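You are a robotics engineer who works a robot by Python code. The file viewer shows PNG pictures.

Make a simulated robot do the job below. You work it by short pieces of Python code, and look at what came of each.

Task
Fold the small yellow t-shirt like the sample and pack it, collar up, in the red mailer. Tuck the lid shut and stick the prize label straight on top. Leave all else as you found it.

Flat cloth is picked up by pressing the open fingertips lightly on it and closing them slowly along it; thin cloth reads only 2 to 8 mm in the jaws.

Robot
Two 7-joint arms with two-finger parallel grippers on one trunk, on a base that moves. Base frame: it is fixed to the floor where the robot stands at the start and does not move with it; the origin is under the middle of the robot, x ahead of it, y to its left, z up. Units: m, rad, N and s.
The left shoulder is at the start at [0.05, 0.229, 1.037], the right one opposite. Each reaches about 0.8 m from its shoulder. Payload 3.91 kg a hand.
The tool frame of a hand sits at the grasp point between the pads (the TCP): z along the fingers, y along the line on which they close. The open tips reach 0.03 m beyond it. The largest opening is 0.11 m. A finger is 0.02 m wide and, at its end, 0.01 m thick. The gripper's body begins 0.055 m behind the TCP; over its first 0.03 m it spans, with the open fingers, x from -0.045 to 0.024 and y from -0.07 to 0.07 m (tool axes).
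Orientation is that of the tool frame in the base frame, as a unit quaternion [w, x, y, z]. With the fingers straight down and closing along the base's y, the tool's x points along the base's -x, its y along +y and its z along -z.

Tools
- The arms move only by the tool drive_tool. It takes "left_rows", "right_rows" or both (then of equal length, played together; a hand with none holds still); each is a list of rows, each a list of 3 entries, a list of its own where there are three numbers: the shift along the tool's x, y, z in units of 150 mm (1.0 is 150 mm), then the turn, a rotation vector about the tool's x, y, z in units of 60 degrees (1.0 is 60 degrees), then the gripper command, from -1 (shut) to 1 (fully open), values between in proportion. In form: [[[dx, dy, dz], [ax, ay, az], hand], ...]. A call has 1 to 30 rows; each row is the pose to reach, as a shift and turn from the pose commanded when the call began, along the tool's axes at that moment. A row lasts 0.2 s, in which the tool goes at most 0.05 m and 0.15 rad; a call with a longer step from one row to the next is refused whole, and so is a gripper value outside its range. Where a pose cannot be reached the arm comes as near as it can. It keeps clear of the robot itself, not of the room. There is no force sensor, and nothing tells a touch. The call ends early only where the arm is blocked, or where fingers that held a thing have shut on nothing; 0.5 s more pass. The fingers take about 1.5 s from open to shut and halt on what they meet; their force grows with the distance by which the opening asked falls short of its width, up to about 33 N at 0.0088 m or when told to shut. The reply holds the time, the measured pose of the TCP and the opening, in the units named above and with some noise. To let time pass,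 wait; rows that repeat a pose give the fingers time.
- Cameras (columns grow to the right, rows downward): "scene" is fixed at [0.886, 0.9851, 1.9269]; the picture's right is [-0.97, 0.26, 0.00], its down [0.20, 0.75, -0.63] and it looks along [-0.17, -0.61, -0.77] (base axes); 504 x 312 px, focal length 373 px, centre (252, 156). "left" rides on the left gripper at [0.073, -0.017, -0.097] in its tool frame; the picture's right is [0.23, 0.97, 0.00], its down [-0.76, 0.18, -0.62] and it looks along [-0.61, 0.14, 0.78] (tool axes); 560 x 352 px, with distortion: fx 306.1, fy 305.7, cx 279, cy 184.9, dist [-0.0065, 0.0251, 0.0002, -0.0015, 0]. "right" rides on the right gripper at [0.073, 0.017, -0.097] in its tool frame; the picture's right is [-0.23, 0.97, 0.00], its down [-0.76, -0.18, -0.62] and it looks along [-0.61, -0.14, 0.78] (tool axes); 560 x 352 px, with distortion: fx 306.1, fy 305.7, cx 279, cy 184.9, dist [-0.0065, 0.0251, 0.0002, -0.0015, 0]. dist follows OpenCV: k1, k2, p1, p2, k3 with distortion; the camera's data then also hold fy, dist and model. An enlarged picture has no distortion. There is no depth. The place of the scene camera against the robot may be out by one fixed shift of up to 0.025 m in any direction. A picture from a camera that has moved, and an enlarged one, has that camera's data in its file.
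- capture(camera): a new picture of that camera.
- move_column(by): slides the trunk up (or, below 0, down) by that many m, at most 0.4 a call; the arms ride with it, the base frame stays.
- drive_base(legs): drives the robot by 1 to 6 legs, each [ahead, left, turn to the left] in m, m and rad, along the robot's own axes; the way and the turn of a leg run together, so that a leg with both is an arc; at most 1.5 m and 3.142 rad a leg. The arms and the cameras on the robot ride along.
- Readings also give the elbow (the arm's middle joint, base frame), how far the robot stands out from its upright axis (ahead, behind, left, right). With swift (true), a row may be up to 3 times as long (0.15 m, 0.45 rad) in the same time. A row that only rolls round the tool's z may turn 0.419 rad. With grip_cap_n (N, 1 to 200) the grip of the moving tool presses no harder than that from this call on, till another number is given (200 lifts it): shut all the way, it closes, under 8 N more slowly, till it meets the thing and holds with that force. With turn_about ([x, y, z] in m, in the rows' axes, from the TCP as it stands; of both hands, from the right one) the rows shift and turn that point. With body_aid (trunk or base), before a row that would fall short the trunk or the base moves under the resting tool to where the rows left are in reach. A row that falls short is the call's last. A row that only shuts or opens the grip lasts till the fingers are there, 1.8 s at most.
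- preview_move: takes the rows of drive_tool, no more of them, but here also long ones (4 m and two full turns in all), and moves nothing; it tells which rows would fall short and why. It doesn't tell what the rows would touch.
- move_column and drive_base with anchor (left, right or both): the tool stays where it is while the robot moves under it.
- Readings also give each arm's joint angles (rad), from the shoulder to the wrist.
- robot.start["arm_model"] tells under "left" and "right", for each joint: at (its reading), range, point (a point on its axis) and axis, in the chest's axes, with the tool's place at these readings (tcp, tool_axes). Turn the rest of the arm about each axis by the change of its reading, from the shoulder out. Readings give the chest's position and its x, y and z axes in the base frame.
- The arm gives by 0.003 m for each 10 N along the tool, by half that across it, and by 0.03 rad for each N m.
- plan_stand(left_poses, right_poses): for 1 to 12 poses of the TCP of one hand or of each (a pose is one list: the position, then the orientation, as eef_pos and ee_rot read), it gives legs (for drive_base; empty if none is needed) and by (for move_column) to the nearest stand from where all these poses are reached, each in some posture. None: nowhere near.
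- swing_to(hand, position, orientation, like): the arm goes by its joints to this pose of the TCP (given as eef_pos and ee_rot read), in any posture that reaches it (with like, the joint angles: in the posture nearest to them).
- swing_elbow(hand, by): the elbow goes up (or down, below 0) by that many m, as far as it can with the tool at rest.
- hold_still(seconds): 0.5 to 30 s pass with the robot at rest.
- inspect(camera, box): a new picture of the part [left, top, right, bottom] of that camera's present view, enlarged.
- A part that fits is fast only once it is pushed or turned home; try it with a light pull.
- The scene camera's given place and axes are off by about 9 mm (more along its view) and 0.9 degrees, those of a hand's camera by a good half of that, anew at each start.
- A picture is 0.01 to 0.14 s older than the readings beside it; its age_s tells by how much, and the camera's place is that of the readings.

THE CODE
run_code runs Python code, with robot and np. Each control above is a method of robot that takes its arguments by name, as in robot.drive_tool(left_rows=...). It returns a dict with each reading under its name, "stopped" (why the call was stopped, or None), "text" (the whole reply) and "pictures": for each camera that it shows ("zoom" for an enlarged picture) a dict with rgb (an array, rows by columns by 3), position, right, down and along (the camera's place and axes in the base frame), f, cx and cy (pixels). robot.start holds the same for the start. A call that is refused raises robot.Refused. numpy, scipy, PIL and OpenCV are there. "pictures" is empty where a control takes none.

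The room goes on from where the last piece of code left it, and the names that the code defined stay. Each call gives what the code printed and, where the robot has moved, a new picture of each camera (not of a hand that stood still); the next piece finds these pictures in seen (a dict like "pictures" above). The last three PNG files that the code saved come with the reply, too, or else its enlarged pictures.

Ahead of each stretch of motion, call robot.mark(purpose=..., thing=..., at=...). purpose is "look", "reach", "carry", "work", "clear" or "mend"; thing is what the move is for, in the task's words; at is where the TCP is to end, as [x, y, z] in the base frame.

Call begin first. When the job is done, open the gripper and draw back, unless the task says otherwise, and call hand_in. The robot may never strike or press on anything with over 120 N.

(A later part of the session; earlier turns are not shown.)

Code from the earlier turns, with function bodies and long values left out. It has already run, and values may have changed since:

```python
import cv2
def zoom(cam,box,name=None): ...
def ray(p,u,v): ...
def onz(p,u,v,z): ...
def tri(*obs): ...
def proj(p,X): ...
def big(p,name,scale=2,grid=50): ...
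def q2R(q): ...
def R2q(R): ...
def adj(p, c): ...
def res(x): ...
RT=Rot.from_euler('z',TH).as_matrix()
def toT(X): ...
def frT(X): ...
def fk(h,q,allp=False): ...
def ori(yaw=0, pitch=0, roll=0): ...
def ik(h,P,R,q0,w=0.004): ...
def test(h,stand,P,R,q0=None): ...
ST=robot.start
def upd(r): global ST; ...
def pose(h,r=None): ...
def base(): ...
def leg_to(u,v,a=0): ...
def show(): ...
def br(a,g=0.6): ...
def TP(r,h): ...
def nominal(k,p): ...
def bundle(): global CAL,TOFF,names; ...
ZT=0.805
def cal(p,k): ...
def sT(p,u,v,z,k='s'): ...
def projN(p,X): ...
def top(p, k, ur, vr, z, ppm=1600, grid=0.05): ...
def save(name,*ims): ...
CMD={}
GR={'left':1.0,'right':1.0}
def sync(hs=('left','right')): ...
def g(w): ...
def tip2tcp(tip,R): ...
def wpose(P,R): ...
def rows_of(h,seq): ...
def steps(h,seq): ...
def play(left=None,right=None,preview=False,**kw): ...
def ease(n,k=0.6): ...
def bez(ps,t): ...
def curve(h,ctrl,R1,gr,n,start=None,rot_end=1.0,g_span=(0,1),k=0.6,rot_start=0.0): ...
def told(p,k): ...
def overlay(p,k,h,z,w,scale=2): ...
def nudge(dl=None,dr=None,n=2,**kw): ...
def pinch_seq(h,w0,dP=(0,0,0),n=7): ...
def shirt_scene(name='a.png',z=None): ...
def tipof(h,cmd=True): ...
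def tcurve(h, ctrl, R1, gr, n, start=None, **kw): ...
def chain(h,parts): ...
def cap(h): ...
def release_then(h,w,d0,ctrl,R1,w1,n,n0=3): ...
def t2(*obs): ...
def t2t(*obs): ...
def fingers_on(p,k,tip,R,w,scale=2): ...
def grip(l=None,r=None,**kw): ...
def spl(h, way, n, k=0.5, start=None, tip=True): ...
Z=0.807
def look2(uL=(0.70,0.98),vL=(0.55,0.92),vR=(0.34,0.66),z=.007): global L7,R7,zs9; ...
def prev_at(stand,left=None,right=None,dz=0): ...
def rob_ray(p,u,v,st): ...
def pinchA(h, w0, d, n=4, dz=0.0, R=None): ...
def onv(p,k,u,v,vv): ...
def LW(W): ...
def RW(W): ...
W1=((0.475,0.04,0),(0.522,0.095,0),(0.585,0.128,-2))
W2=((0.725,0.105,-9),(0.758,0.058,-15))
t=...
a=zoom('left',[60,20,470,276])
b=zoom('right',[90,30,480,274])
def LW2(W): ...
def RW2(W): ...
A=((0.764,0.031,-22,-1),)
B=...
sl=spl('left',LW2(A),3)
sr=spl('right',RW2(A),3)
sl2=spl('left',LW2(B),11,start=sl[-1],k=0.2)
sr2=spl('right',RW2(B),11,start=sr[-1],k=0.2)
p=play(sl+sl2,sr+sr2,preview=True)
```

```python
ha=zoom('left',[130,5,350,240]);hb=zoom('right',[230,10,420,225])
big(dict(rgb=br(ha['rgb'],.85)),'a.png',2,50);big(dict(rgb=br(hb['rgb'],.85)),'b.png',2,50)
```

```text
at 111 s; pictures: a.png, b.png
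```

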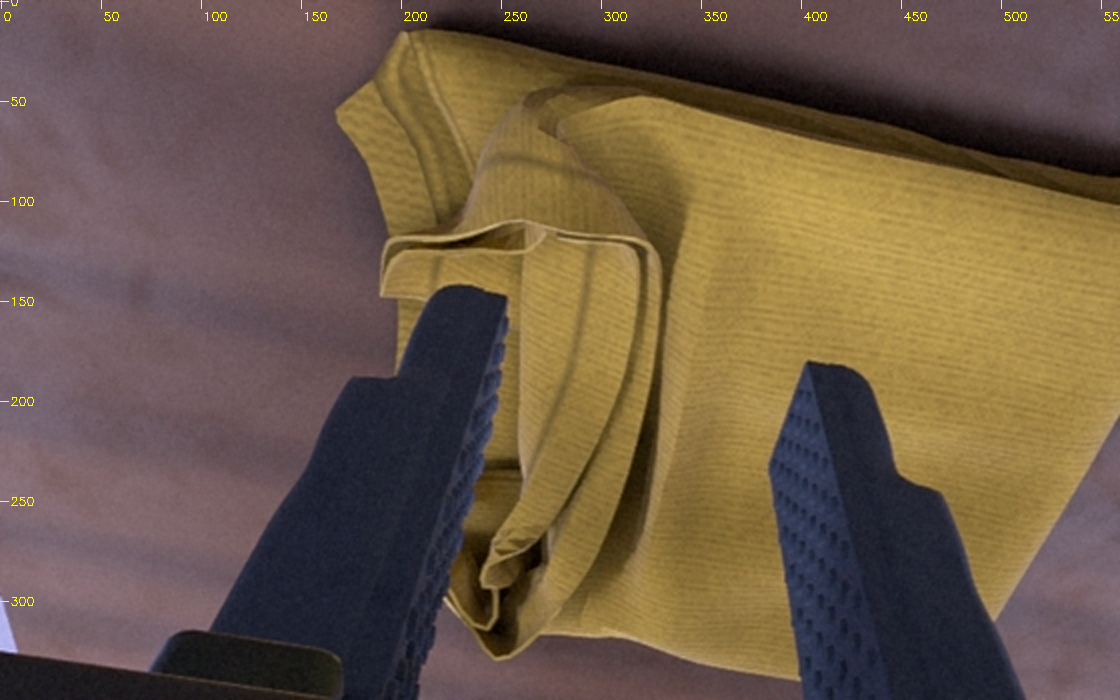

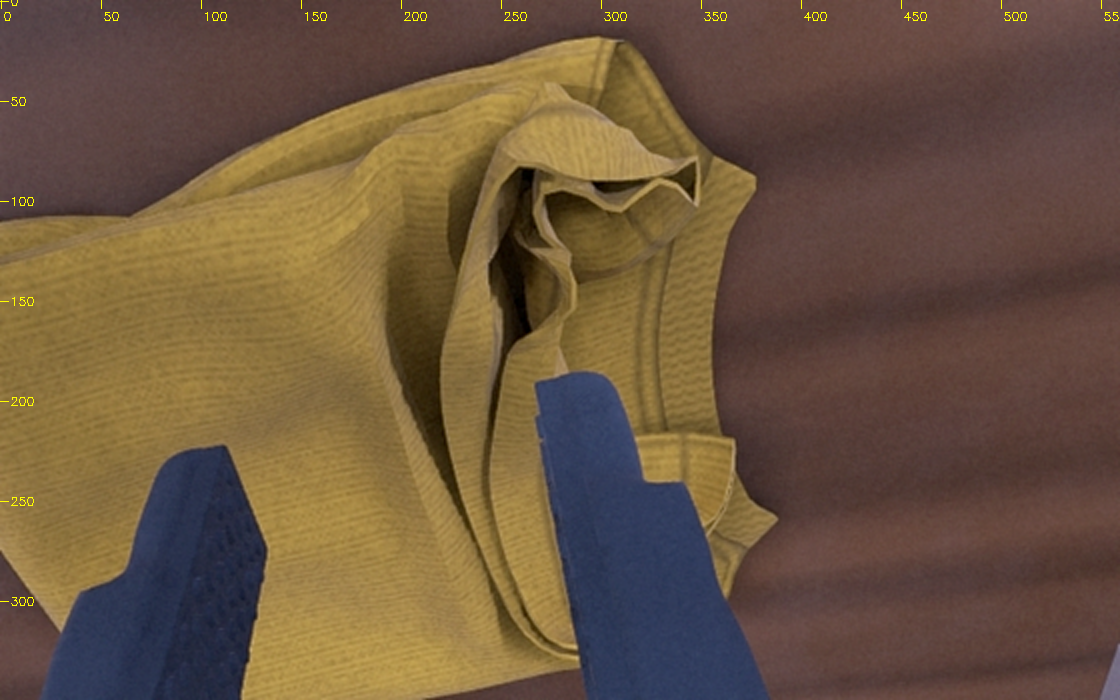

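```python
for n,(u1,v1,u2,v2) in dict(farflap=(191,147,366,219),farcurve=(326,128,266,320),nearbend=(249,329,257,82),sh=(203,16,378,300),colN=(168,56,388,259),backN=(241,290,270,88)).items():
    print(n,*t2((ha,'l',u1,v1),(hb,'r',u2,v2)))
for z in (0.835,0.845,0.855):
    print(z,'hem edge',sT(ha,322,205,z,'l'),sT(hb,222,205,z,'r'),'ridge',sT(ha,338,205,z,'l'),sT(hb,200,200,z,'r'))
print(toT(cal(ha,'l')['position']),toT(cal(hb,'r')['position']))
```

```text
farflap [0.8558 0.834  0.8131] [0.0004, 0.0004]
farcurve [0.8938 0.7683 0.8409] [0.0009, 0.0009]
nearbend [0.7564 0.7862 0.8455] [0.0006, 0.0006]
sh [0.9208 0.8359 0.8121] [0.0041, 0.0041]
colN [0.897  0.8493 0.8027] [0.0005, 0.0005]
backN [0.7682 0.7939 0.8236] [0.0026, 0.0026]
0.835 hem edge [0.8495 0.7598 0.835 ] [0.8151 0.7596 0.835 ] ridge [0.8515 0.7514 0.835 ] [0.8098 0.7497 0.835 ]
0.845 hem edge [0.8553 0.7609 0.845 ] [0.8088 0.7606 0.845 ] ridge [0.8572 0.7529 0.845 ] [0.8039 0.7512 0.845 ]
0.855 hem edge [0.8612 0.7619 0.855 ] [0.8026 0.7616 0.855 ] ridge [0.863  0.7543 0.855 ] [0.7979 0.7526 0.855 ]
[0.9738 0.7824 1.0477] [0.6844 0.7807 1.0454]
at 111 s; pictures: none, as the robot has not moved
```

```python
robot.mark(purpose='work',thing='smooth the hem of the t-shirt flat',at=frT([0.887,0.80,0.865]).tolist())
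W=((0.728,0.075),(0.718,0.036),(0.748,0.030),(0.778,0.026),(0.805,0.024),(0.812,0.045),(0.775,0.085),(0.70,0.09))
sl=spl('left',[([0.887 if i<7 else 0.905,v,Z+h+0.004],ori(180,0),g(0.042)) for i,(v,h) in enumerate(W)],20,k=0.2)
sr=spl('right',[([0.790 if i<7 else 0.782,v-0.002,Z+h-0.001],ori(0,12 if i<7 else 7),g(0.042)) for i,(v,h) in enumerate(W)],20,k=0.2)
p=play(sl,sr,preview=True)
if 'every row' in p['text']:
    r=play(sl,sr)
    look2(uL=(0.72,1.0),vL=(0.58,0.9),vR=(0.58,0.9),z=0.018)
```

```text
left 20 max step [0.031 0.   ]
right 20 max step [0.03  0.055]
every row is in reach
left at [0.9043 0.6997 0.9311] lag [-0.7 -0.3  0.1] rot err [ 0.002 -0.002  0.002] w 0.0423
right at [0.7774 0.6982 0.9255] lag [-1.   0.2 -0.3] rot err [ 0.001 -0.006  0.002] w 0.0423
t 115.9 chest z 1.0363
at 116 s; pictures: scene, right, left, a.png, b.png
```

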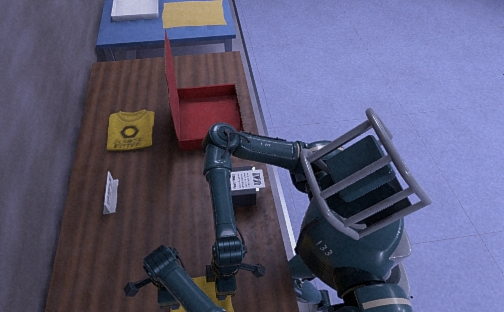

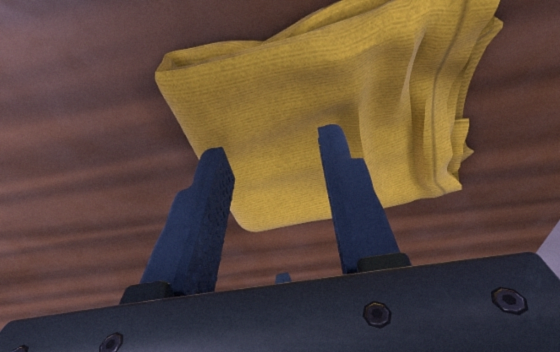

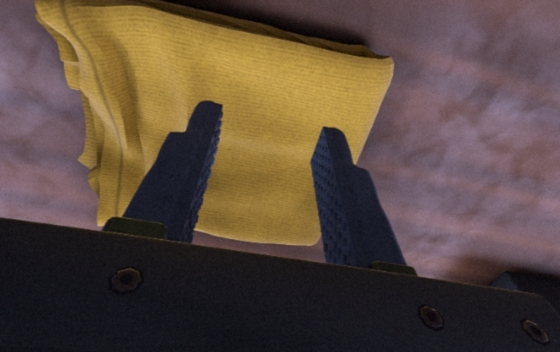

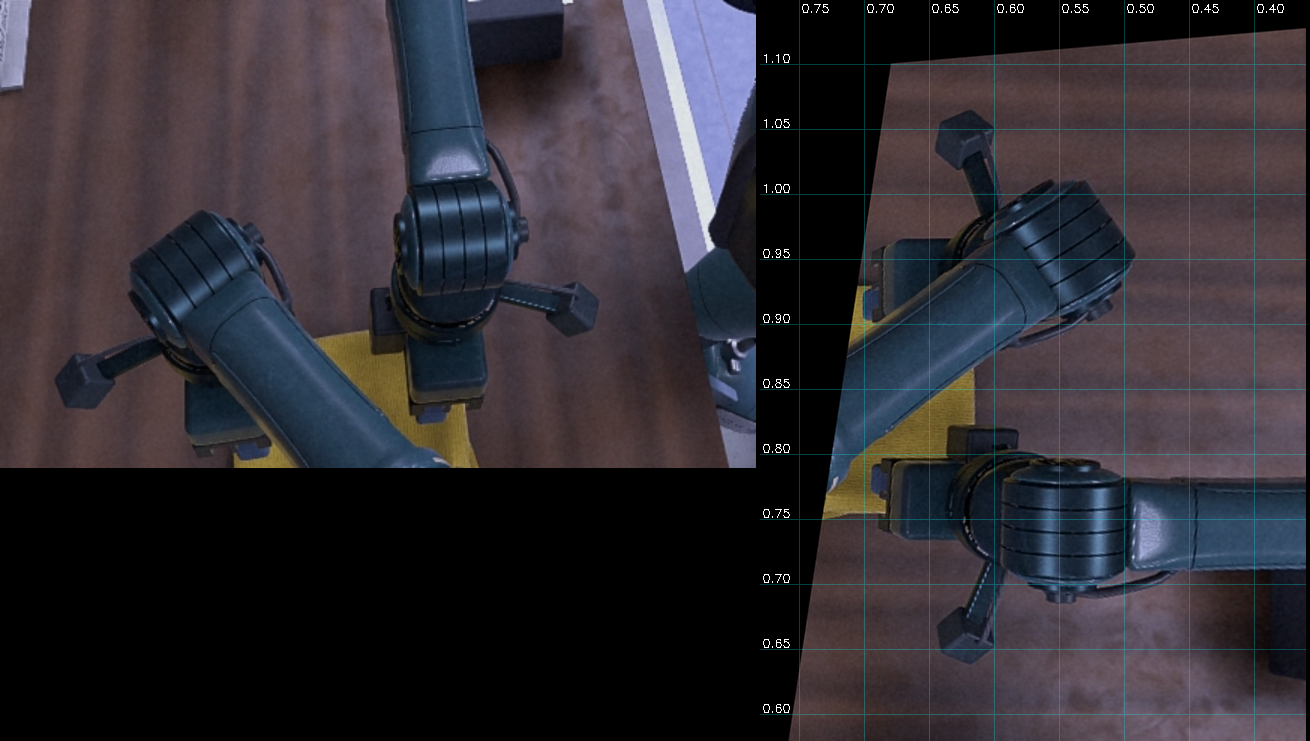

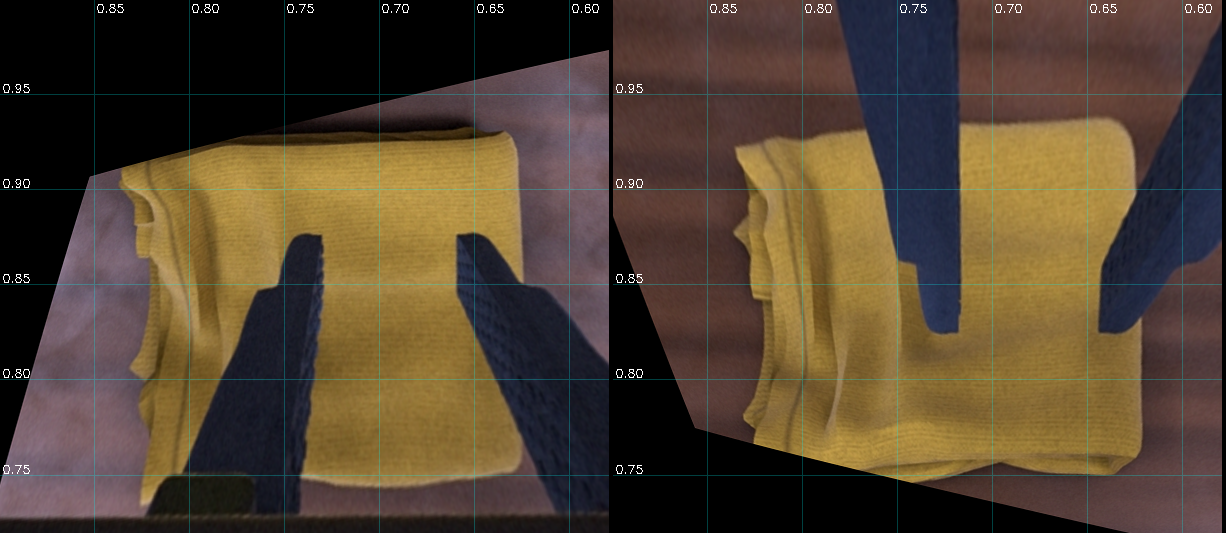

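```python
robot.mark(purpose='reach',thing='crease of the folded t-shirt',at=frT([0.905,0.63,0.84]).tolist())
Rl=ori(180,15,7);Rr=ori(0,15,7)
sl=tcurve('left',[[0.905,0.635,0.89],[0.911,0.635,0.85],[0.911,0.636,0.8095]],Rl,g(0.036),9,k=0.8,rot_end=0.75,g_span=(0,0.5))
sr=tcurve('right',[[0.778,0.632,0.885],[0.781,0.632,0.85],[0.781,0.633,0.8055]],Rr,g(0.036),9,k=0.8,rot_end=0.75,g_span=(0,0.5))
p=play(sl,sr,preview=True)
if 'every row' in p['text']:
    r=play(sl,sr)
    a=zoom('left',[150,50,390,200]);b=zoom('right',[160,70,400,220])
    save('a.png',br(a['rgb'],.8),br(b['rgb'],.8))
```

```text
left 9 max step [0.021 0.062]
right 9 max step [0.021 0.04 ]
every row is in reach
left at [0.9035 0.6323 0.8417] lag [ 0.3 -0.2  3.4] rot err [ 0.001 -0.003 -0.003] w 0.0365
right at [0.7731 0.6299 0.837 ] lag [-0.1  0.4  2.7] rot err [ 0.002 -0.005  0.003] w 0.0362
t 118.0 chest z 1.0361
at 118 s; pictures: scene, right, left, a.png
```

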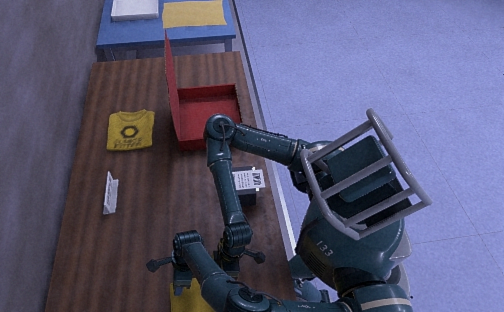

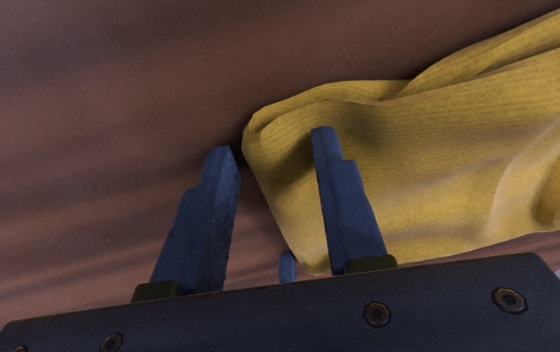

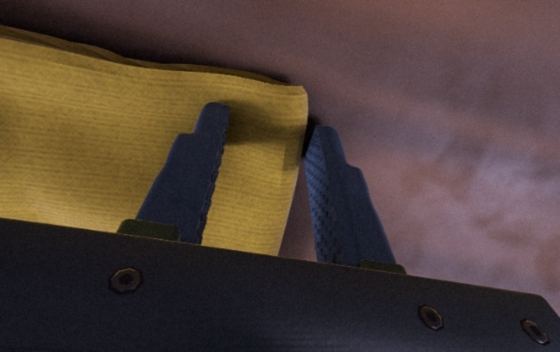

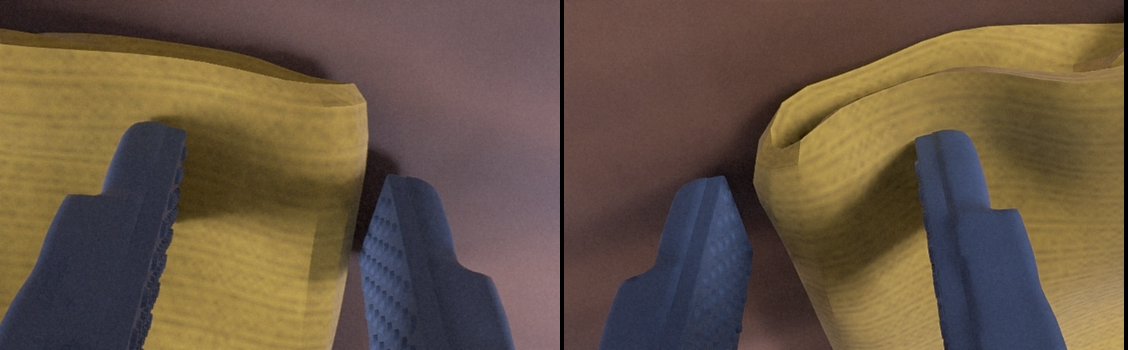

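```python
d=np.array([0,np.cos(np.radians(7)),np.sin(np.radians(7))])*0.8
r=play(pinchA('left',ST['left_width'],d,5),pinchA('right',ST['right_width'],d,5))
a=zoom('left',[150,50,390,200]);b=zoom('right',[160,70,400,220])
save('a.png',br(a['rgb'],.8),br(b['rgb'],.8))
```

```text
left at [0.9025 0.6434 0.8431] lag [-0.7 -1.9  3.3] rot err [ 0.001 -0.003 -0.003] w 0.0081
right at [0.7732 0.642  0.8385] lag [-0.  -0.2  2.7] rot err [ 0.002 -0.003  0.003] w 0.0081
t 119.8 chest z 1.0358
at 120 s; pictures: scene, right, left, a.png
```

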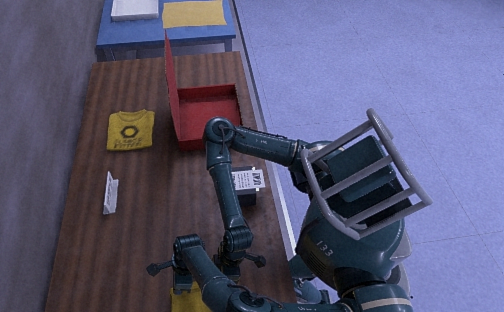

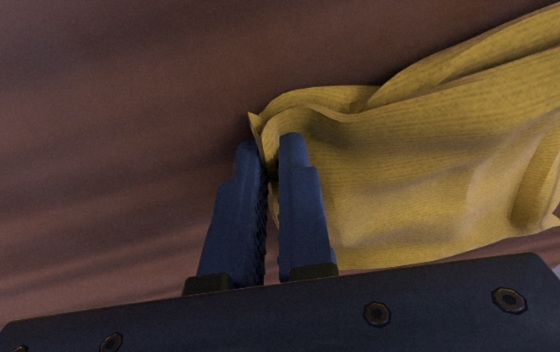

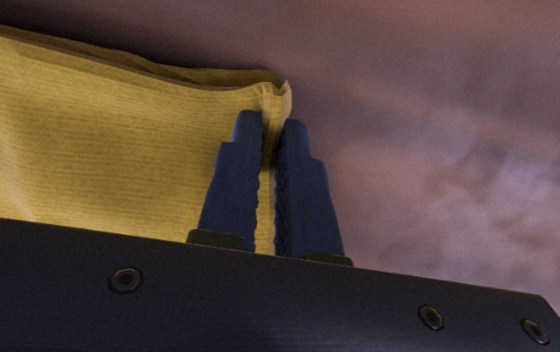

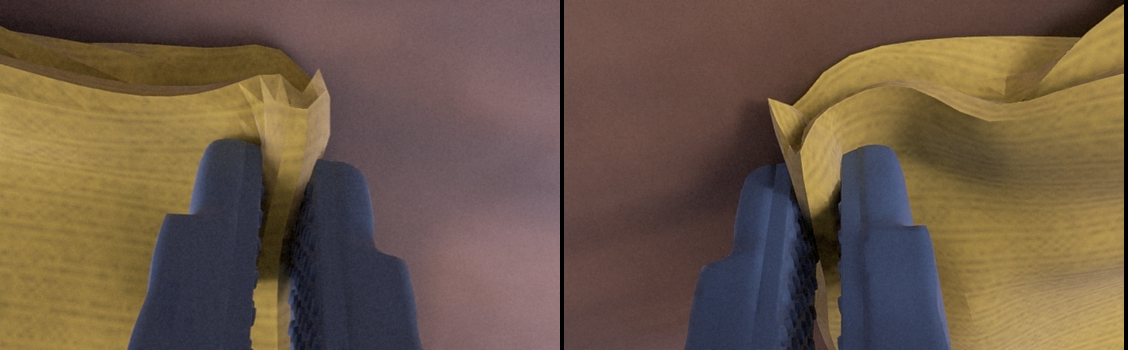

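```python
robot.mark(purpose='carry',thing='folded t-shirt to the red mailer',at=frT([0.82,0.05,0.86]).tolist())
tl=tipof('left');tr=tipof('right');print(tl,tr)
W=((0.0,0.012,0.05,16,7),(0.0,0.035,0.13,18,5),(-0.003,0.05,0.21,20,2),(-0.006,0.04,0.28,22,0),(-0.008,0.01,0.335,23,0))
sl=spl('left',[(tl+[du,dv,dz+0.003],ori(180,p_,ro),-1) for du,dv,dz,p_,ro in W],18,k=0.7)
sr=spl('right',[(tr+[du,dv,dz+0.003],ori(0,p_,ro),-1) for du,dv,dz,p_,ro in W],18,k=0.7)
p=play(sl,sr,preview=True)
if 'every row' in p['text']:
    r=play(sl,sr);show()
    a=zoom('scene',[130,190,326,312]);big(a,'a.png',2,0)
```

```text
[0.911  0.6489 0.8111] [0.781  0.6458 0.8071]
left 18 max step [0.033 0.024]
right 18 max step [0.033 0.024]
every row is in reach
left at [0.8906 0.6583 1.1774] lag [-0.6 -0.6  0.7] rot err [ 0.001  0.002 -0.002] w 0.0072
right at [0.762  0.6552 1.1732] lag [ 0.7 -0.6  0.5] rot err [-0.001  0.002 -0.   ] w 0.0075
t 123.9 chest z 1.0362
left [0.8906 0.6583 1.1774] z-axis [ 0.389  0.    -0.921] y-axis [-0.002 -1.    -0.001] w 0.0072 q [ 2.48  0.14 -1.89  1.2  -1.02  1.55  0.97]
right [0.762  0.6552 1.1732] z-axis [ 0.389 -0.001 -0.921] y-axis [ 0.     1.    -0.001] w 0.0075 q [ 2.4   0.22 -1.46  1.58 -1.14  1.76 -1.71]
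base [ 0.404   0.6444 -0.0039] chest z 1.0362 t 123.9
at 124 s; pictures: scene, right, left, a.png
```

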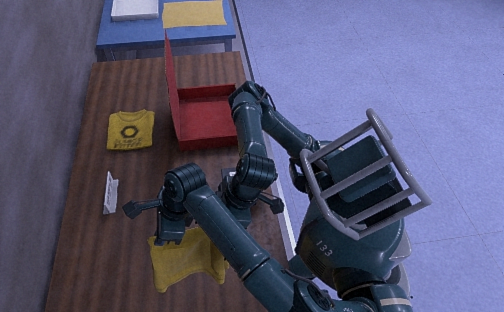

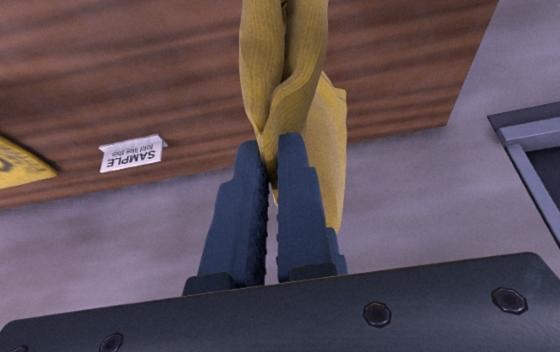

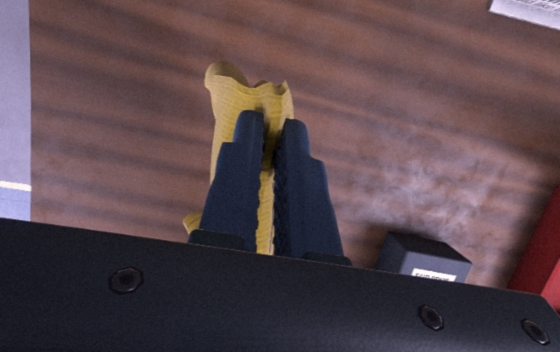

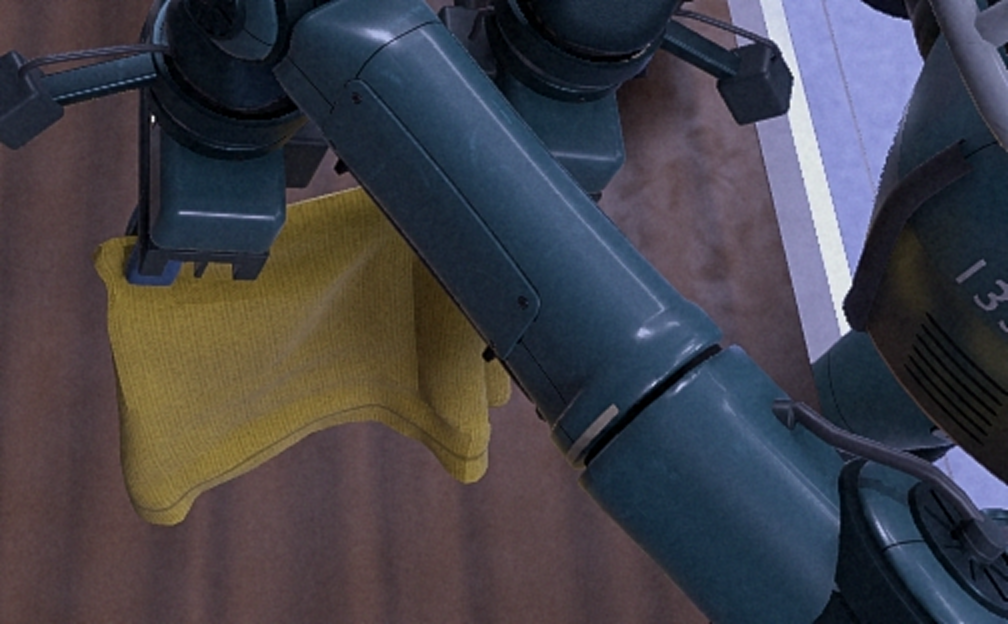

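```python
UF,UN=0.820,0.690
def LP_(W): return [([UF,v+0.0015,z+0.002],ori(180,p_,ro),gg) for v,z,p_,ro,gg in W]
def RP_(W): return [([UN,v-0.0015,z-0.002],ori(0,p_,ro),gg) for v,z,p_,ro,gg in W]
W=((-0.15,1.07,23,0,-1),(-0.06,0.94,23,-8,-1),(0.048,0.835,23,-12,-1))
t=prev_at((0.315,-0.06),[(tip2tcp(a,b),b) for a,b,_ in LP_(W)],[(tip2tcp(a,b),b) for a,b,_ in RP_(W)])
if 'every row' in t:
    u0,v0,a0=base()
    l1=leg_to(0.315,0.30)
    r=upd(robot.drive_base(legs=[l1,[0,-0.36,0]]));sync();show()
    print(tipof('left'),tipof('right'))
    a=zoom('scene',[130,10,330,160]);big(a,'a.png',2,0)
```

```text
(0.315, -0.06) 0 every row is in reach
left [ 0.8052 -0.0331  1.1767] z-axis [ 0.389  0.001 -0.921] y-axis [ 0.002 -1.    -0.   ] w 0.0072 q [ 2.48  0.14 -1.89  1.2  -1.02  1.55  0.97]
right [ 0.6761 -0.037   1.1726] z-axis [ 0.389  0.001 -0.921] y-axis [-0.004  1.    -0.   ] w 0.0075 q [ 2.4   0.22 -1.46  1.58 -1.14  1.76 -1.71]
base [ 0.3166 -0.0498  0.0001] chest z 1.0361 t 131.5
[ 0.8169 -0.0331  1.1491] [ 0.6878 -0.0369  1.145 ]
at 132 s; pictures: scene, right, left, a.png
```

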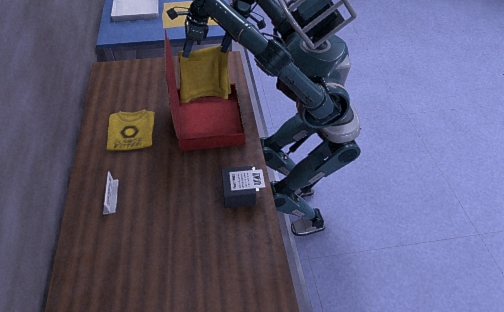

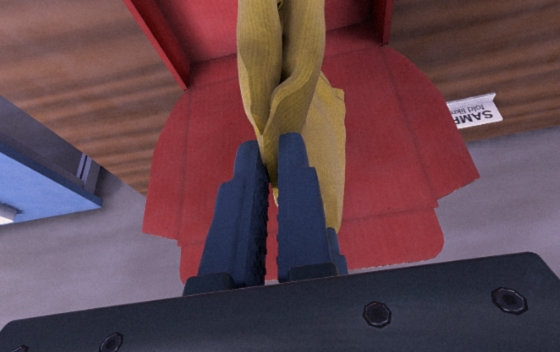

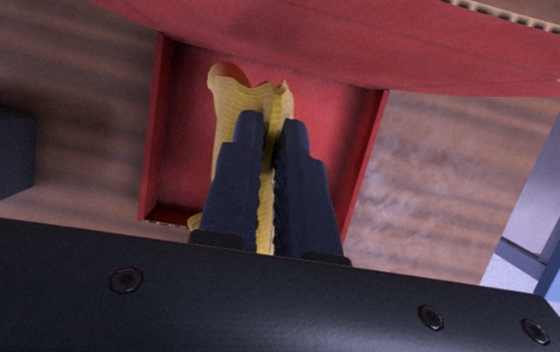

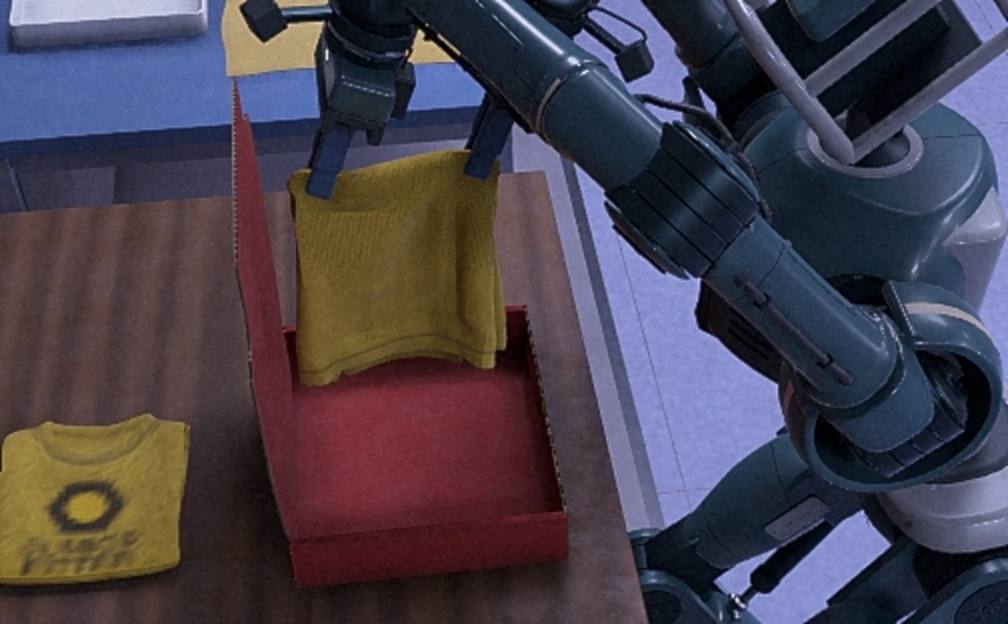

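```python
R10=seen['right'];L10=seen['left']
zlidR=zoom('right',[110,20,510,290]);big(dict(rgb=br(zlidR['rgb'],.8)),'a.png',2,50)
def front(p,k,vr,zr,u,ppm=2000,grid=0.05):
    zs=np.arange(zr[1],zr[0],-1/ppm);vs=np.arange(vr[1],vr[0],-1/ppm)
    V,Zz=np.meshgrid(vs,zs);X=np.stack([np.full_like(V,u),V,Zz],-1)@RT.T
    a,b=projN(cal(p,k),X)
    im=cv2.remap(p['rgb'],a.astype(np.float32),b.astype(np.float32),cv2.INTER_CUBIC);ov=im.copy()
    for z in np.arange(np.ceil(zr[0]/grid)*grid,zr[1],grid):
        y=int((zr[1]-z)*ppm);cv2.line(ov,(0,y),(im.shape[1],y),(0,255,255),1);cv2.putText(im,f'{z:.2f}',(2,y-2),0,0.4,(255,255,255),1)
    for v in np.arange(np.ceil(vr[0]/grid)*grid,vr[1],grid):
        x=int((vr[1]-v)*ppm);cv2.line(ov,(x,0),(x,im.shape[0]),(0,255,255),1);cv2.putText(im,f'{v:.2f}',(x+2,12),0,0.4,(255,255,255),1)
    return cv2.addWeighted(im,0.8,ov,0.2,0)
save('b.png',front(zlidR,'r',(-0.3,0.2),(0.79,1.2),0.881))
save('c.png',top(L10,'l',(0.58,0.95),(-0.26,0.15),0.865,2000))
```

```text
at 134 s; pictures: a.png, b.png, c.png
```

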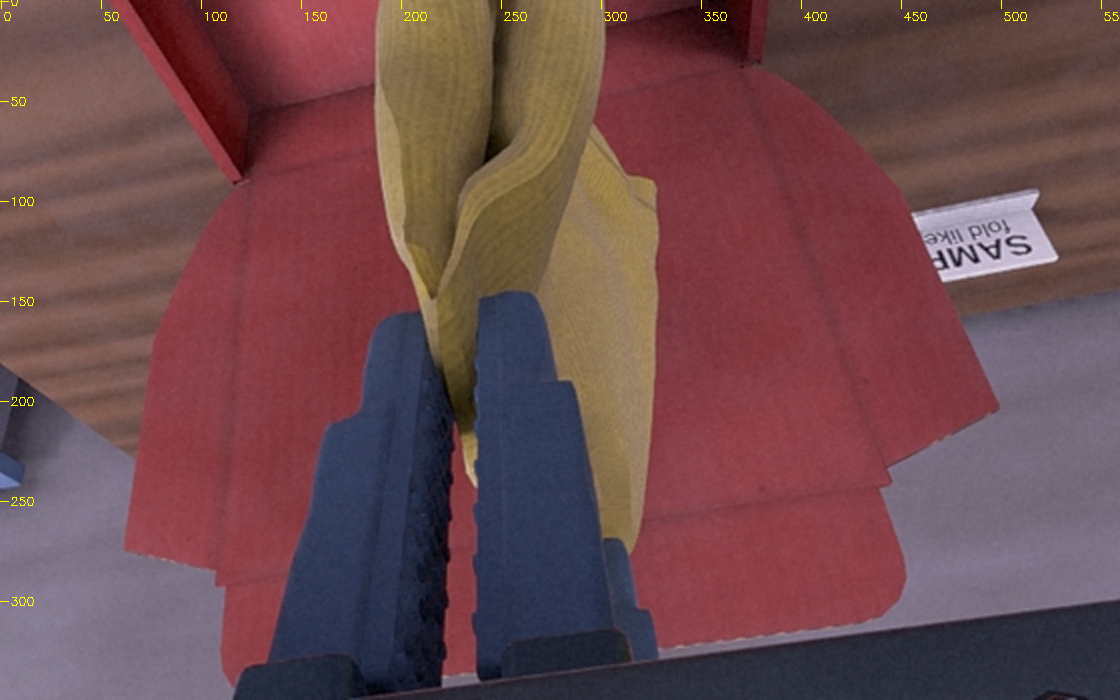

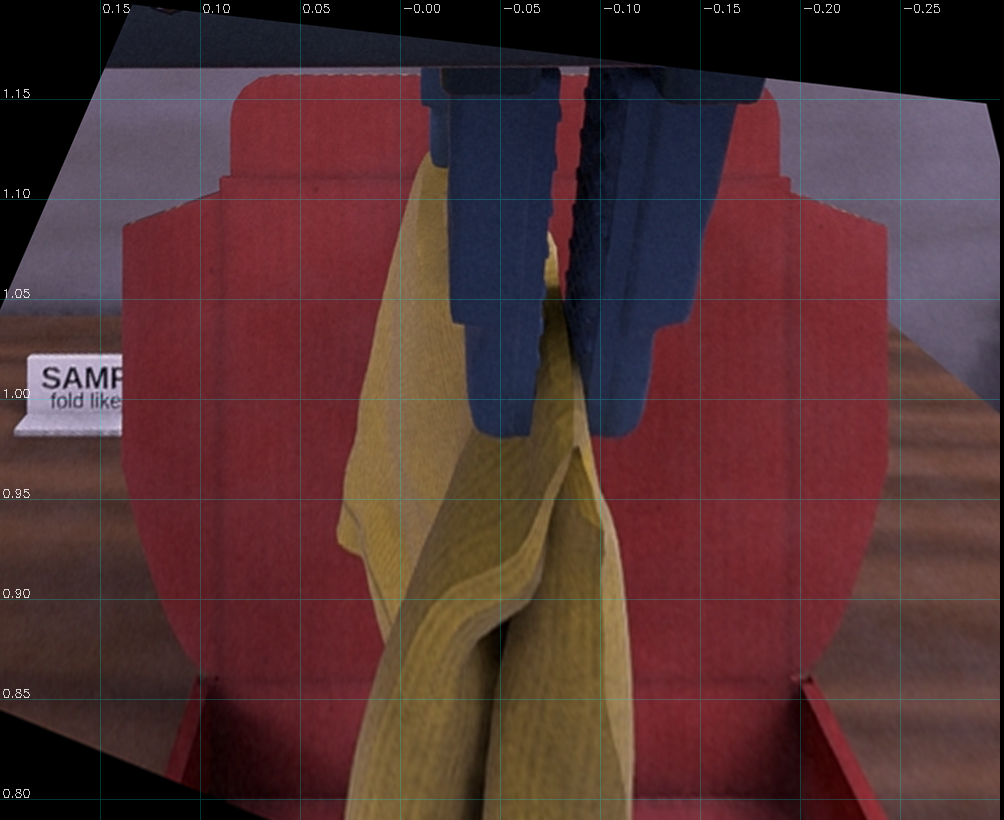

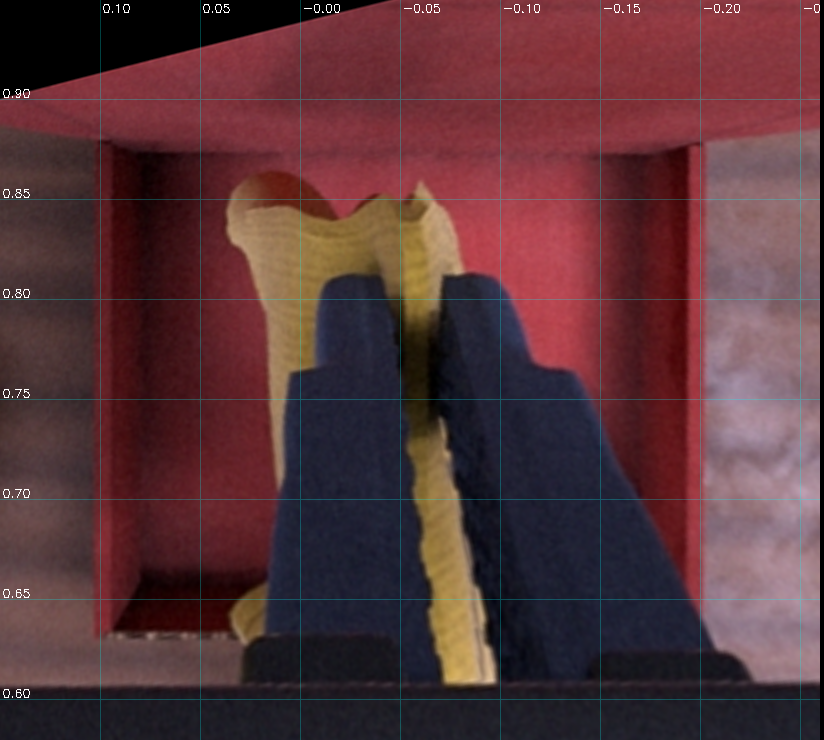

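```python
sa=a
print('far hem corner',t2((sa,'s',157,191),(L10,'l',212,68)),t2((sa,'s',157,191),(R10,'r',343,92)))
print('near hem corner',t2((sa,'s',244,183),(L10,'l',187,222)))
for vv in(-0.06,-0.04,-0.02): print(vv,onv(sa,'s',205,177,vv),onv(sa,'s',253,176,vv))
b=zoom('right',[200,0,380,112]);big(dict(rgb=br(b['rgb'],.8)),'a.png',2,0)
```

```text
far hem corner (array([0.8444, 0.0183, 0.9822]), [0.002, 0.002]) (array([0.8397, 0.0184, 0.9776]), [0.0044, 0.0044])
near hem corner (array([0.6902, 0.0195, 0.9811]), [0.0027, 0.0027])
-0.06 [ 0.7551 -0.06    0.9365] [ 0.6641 -0.06    0.928 ]
-0.04 [ 0.7552 -0.04    0.9537] [ 0.6659 -0.04    0.9454]
-0.02 [ 0.7554 -0.02    0.971 ] [ 0.6677 -0.02    0.9627]
at 134 s; pictures: a.png
```

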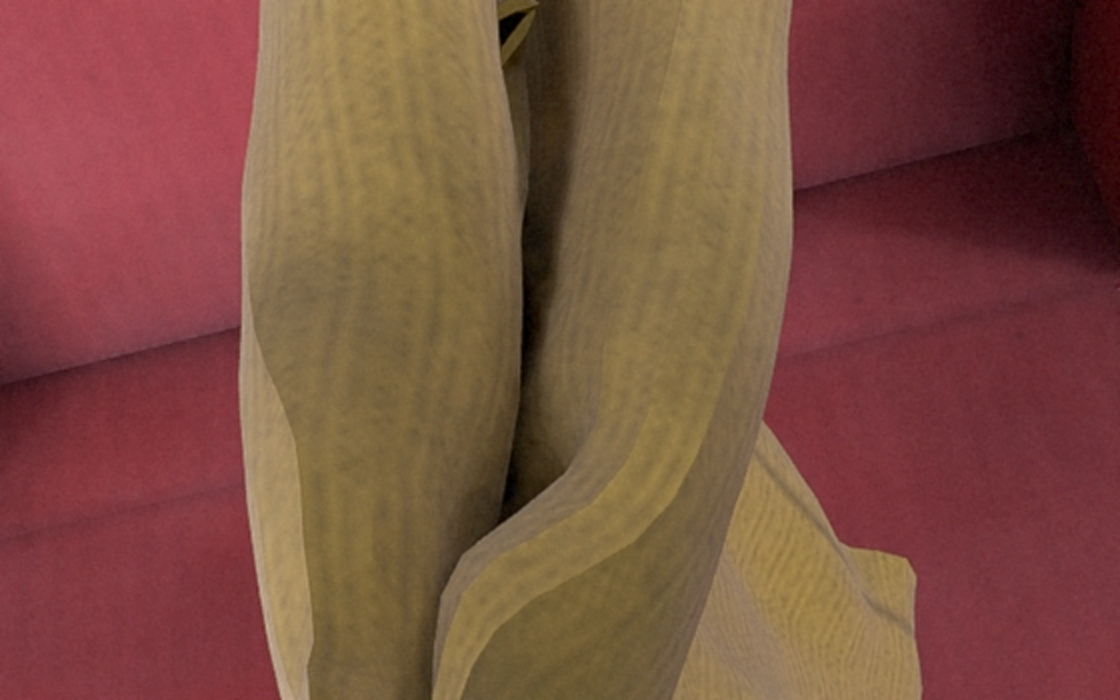

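```python
UF,UN=0.818,0.689
W1=((-0.13,1.125,23,0,-1),(-0.225,1.10,23,0,-1),(-0.277,1.07,23,0,-1),(-0.282,1.022,23,-2,-1))
W2=((-0.245,1.002,23,-6,-1),(-0.185,0.992,23,-12,-1),(-0.125,0.97,23,-18,-1),(-0.07,0.935,23,-20,-1))
W3=((-0.02,0.895,23,-20,-1),(0.025,0.858,23,-17,-1),(0.05,0.835,23,-13,-1))
sl=spl('left',LP_(W1),14,k=0.7);sr=spl('right',RP_(W1),14,k=0.7)
sl2=spl('left',LP_(W2),12,k=0.5,start=sl[-1]);sr2=spl('right',RP_(W2),12,k=0.5,start=sr[-1])
sl3=spl('left',LP_(W3),9,k=0.5,start=sl2[-1]);sr3=spl('right',RP_(W3),9,k=0.5,start=sr2[-1])
p=play(sl+sl2+sl3,sr+sr2+sr3,preview=True)
if 'every row' in p['text']:
    r=play(sl+sl2,sr+sr2)
    a=zoom('scene',[140,40,280,160]);big(a,'a.png',2,0)
```

```text
left 35 max step [0.04  0.045]
right 35 max step [0.04  0.045]
left hand would fall short: row 5, 6, 7, 8, 9, 10, 11, 12, 13, 14, 15 (row 5: the arm would meet the robot's body; short by 0.005 m and 0.0 rad; another posture of the arm reaches the last pose; with body_aid the robot looks for a place from which the rows are in reach)
at 134 s; pictures: scene
```

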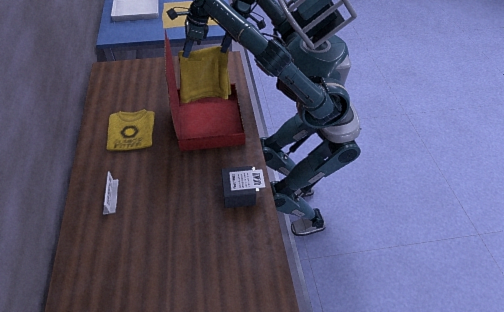

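```python
WW=(W1[1],W1[2],W1[3])+W2+W3
def PP(f,W): return [(tip2tcp(a,b),b) for a,b,_ in f(W)]
for st in((0.315,-0.14),(0.315,-0.17),(0.315,-0.20),(0.28,-0.15)):
    prev_at(st,PP(LP_,WW),PP(RP_,WW))
```

```text
(0.315, -0.14) 0 right hand would fall short: row 9, 10 (row 9: joint 2 at its end (1 is at the shoulder); short by 0.018 m and 0.017 rad; no clear posture reaches the last pose from here; it does with the base 0.071 m ahead and 0.071 to the left; it does with the tool turned by [0.192, 0.175, 0.035] rad about the base axes; with body_aid the robot looks for a place from which the rows are in reach)
(0.315, -0.17) 0 right hand would fall short: row 8, 9, 10 (row 8: joint 2 at its end (1 is at the shoulder); short by 0.007 m and 0.0 rad; no clear posture reaches the last pose from here; it does with the base 0.071 m ahead and 0.071 to the left; it does with the tool turned by [0.384, 0.349, 0.052] rad about the base axes; with body_aid the robot looks for a place from which the rows are in reach)
(0.315, -0.2) 0 right hand would fall short: row 8, 9, 10 (row 8: joint 2 at its end (1 is at the shoulder); short by 0.044 m and 0.017 rad; no clear posture reaches the last pose from here; it does with the base 0.0 m ahead and 0.1 to the left; it does with the tool turned by [0.489, 0.0, 0.192] rad about the base axes; with body_aid the robot looks for a place from which the rows are in reach)
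(0.28, -0.15) 0 right hand would fall short: row 9, 10 (row 9: joint 2 at its end (1 is at the shoulder); short by 0.03 m and 0.017 rad; no clear posture reaches the last pose from here; it does with the base 0.071 m ahead and 0.071 to the left; it does with the tool turned by [0.192, 0.175, 0.035] rad about the base axes; with body_aid the robot looks for a place from which the rows are in reach)
at 134 s; pictures: scene
```

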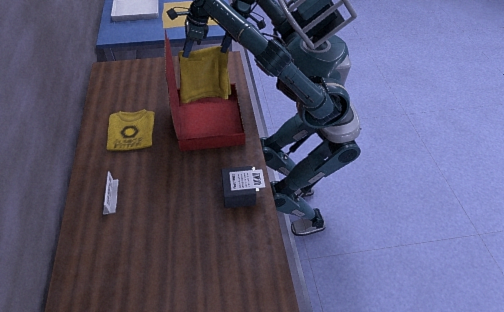

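```python
W1=((-0.21,1.12,23,0,-1),(-0.272,1.08,23,0,-1),(-0.280,1.022,23,-2,-1))
W2=((-0.245,1.002,23,-6,-1),(-0.185,0.992,23,-12,-1),(-0.125,0.97,23,-16,-1),(-0.07,0.935,23,-16,-1))
W3=((-0.02,0.895,23,-13,-1),(0.025,0.858,23,-7,-1),(0.052,0.833,23,-2,-1))
WW=W1+W2+W3;ok=None
for st in((0.315,-0.115),(0.315,-0.13),(0.315,-0.14)):
    if 'every row' in prev_at(st,PP(LP_,WW),PP(RP_,WW)): ok=ok or st
print(ok)
```

```text
(0.315, -0.115) 0 every row is in reach
(0.315, -0.13) 0 every row is in reach
(0.315, -0.14) 0 every row is in reach
(0.315, -0.115)
at 134 s; pictures: scene
```

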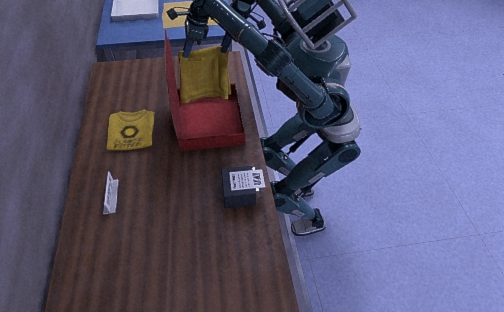

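```python
r=upd(robot.drive_base(legs=[leg_to(0.315,-0.122)]));sync();print(base(),tipof('left'),tipof('right'))
sl=spl('left',LP_(W1),11,k=0.7);sr=spl('right',RP_(W1),11,k=0.7)
sl2=spl('left',LP_(W2),12,k=0.5,start=sl[-1]);sr2=spl('right',RP_(W2),12,k=0.5,start=sr[-1])
sl3=spl('left',LP_(W3),9,k=0.5,start=sl2[-1]);sr3=spl('right',RP_(W3),9,k=0.5,start=sr2[-1])
p=play(sl+sl2+sl3,sr+sr2+sr3,preview=True)
if 'every row' in p['text']:
    r=play(sl+sl2,sr+sr2)
    a=zoom('scene',[140,40,280,160]);big(a,'a.png',2,0)
```

```text
(np.float64(0.3173201991649945), np.float64(-0.11995224550581898), 0.0020999999999999908) [ 0.8156 -0.1029  1.1491] [ 0.6869 -0.1066  1.1447]
left 32 max step [0.032 0.045]
right 32 max step [0.032 0.045]
every row is in reach
left at [ 0.8062 -0.0608  0.9633] lag [-0.1  0.1 -0.2] rot err [-0.003 -0.004 -0.001] w 0.007
right at [ 0.6773 -0.0632  0.9593] lag [ 0.   0.7 -0.2] rot err [0.002 0.005 0.003] w 0.0072
t 141.5 chest z 1.0364
at 142 s; pictures: scene, right, left, a.png
```

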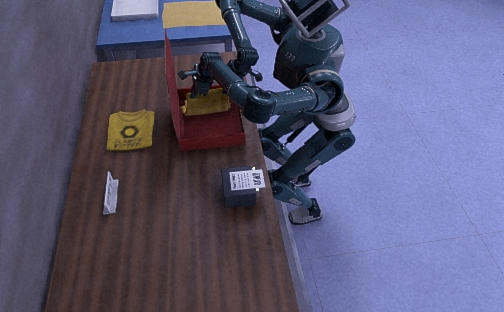

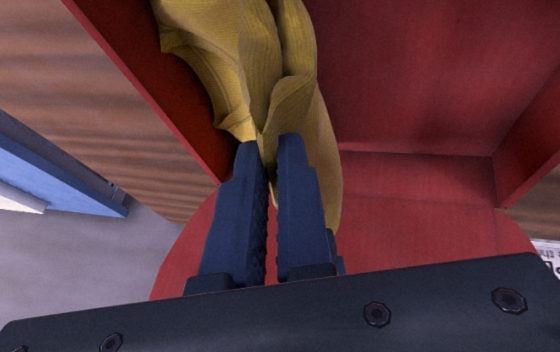

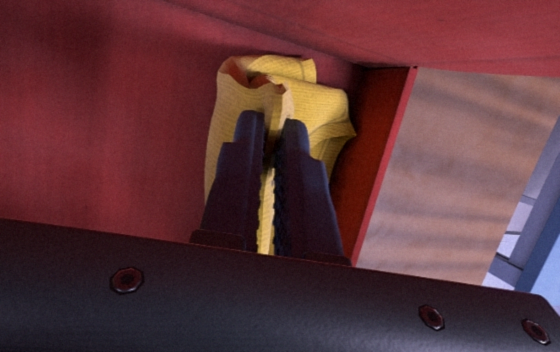

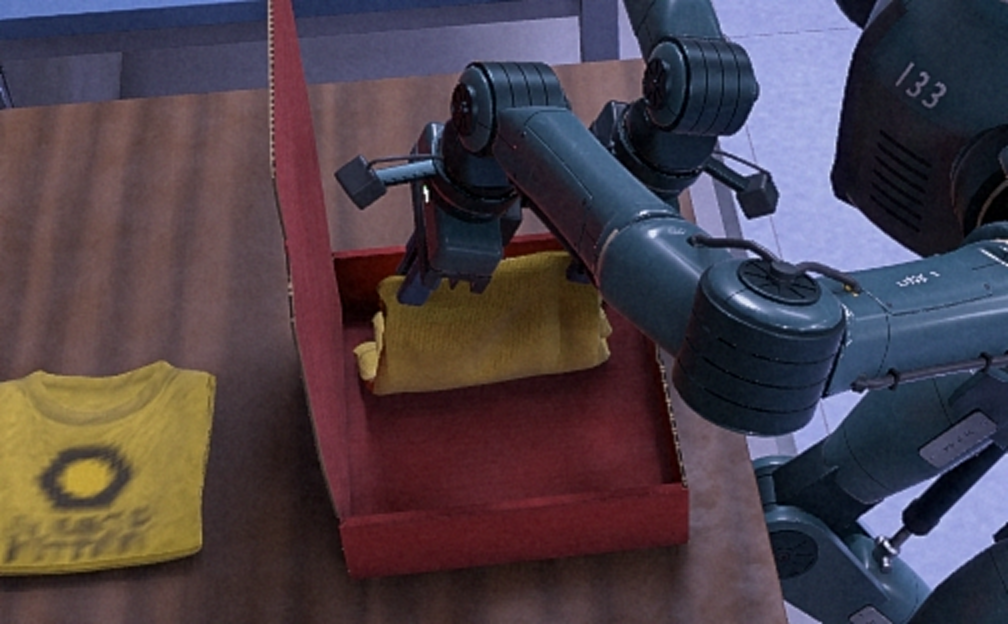

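```python
W3=((-0.02,0.895,22,-13,-1),(0.025,0.856,20,-9,-1),(0.050,0.828,18,-6,-1))
sl3=spl('left',LP_(W3),9,k=0.5);sr3=spl('right',RP_(W3),9,k=0.5)
p=play(sl3,sr3,preview=True)
if 'every row' in p['text']:
    r=play(sl3,sr3)
    a=zoom('scene',[160,70,280,155]);big(a,'a.png',2,0)
    L7=cap('left');R7=cap('right')
    save('b.png',top(L7,'l',(0.6,0.92),(-0.22,0.12),ZT+0.018,1900),top(R7,'r',(0.6,0.92),(-0.22,0.12),ZT+0.018,1900))
```

```text
left 9 max step [0.026 0.033]
right 9 max step [0.026 0.033]
every row is in reach
left at [0.8089 0.0537 0.859 ] lag [ 0.2 -0.7  0.6] rot err [ 0.001 -0.002  0.002] w 0.0072
right at [0.6793 0.052  0.8548] lag [-0.4  0.5  0.4] rot err [-0.001 -0.004  0.002] w 0.0072
t 144.6 chest z 1.0369
at 145 s; pictures: scene, right, left, a.png, b.png
```

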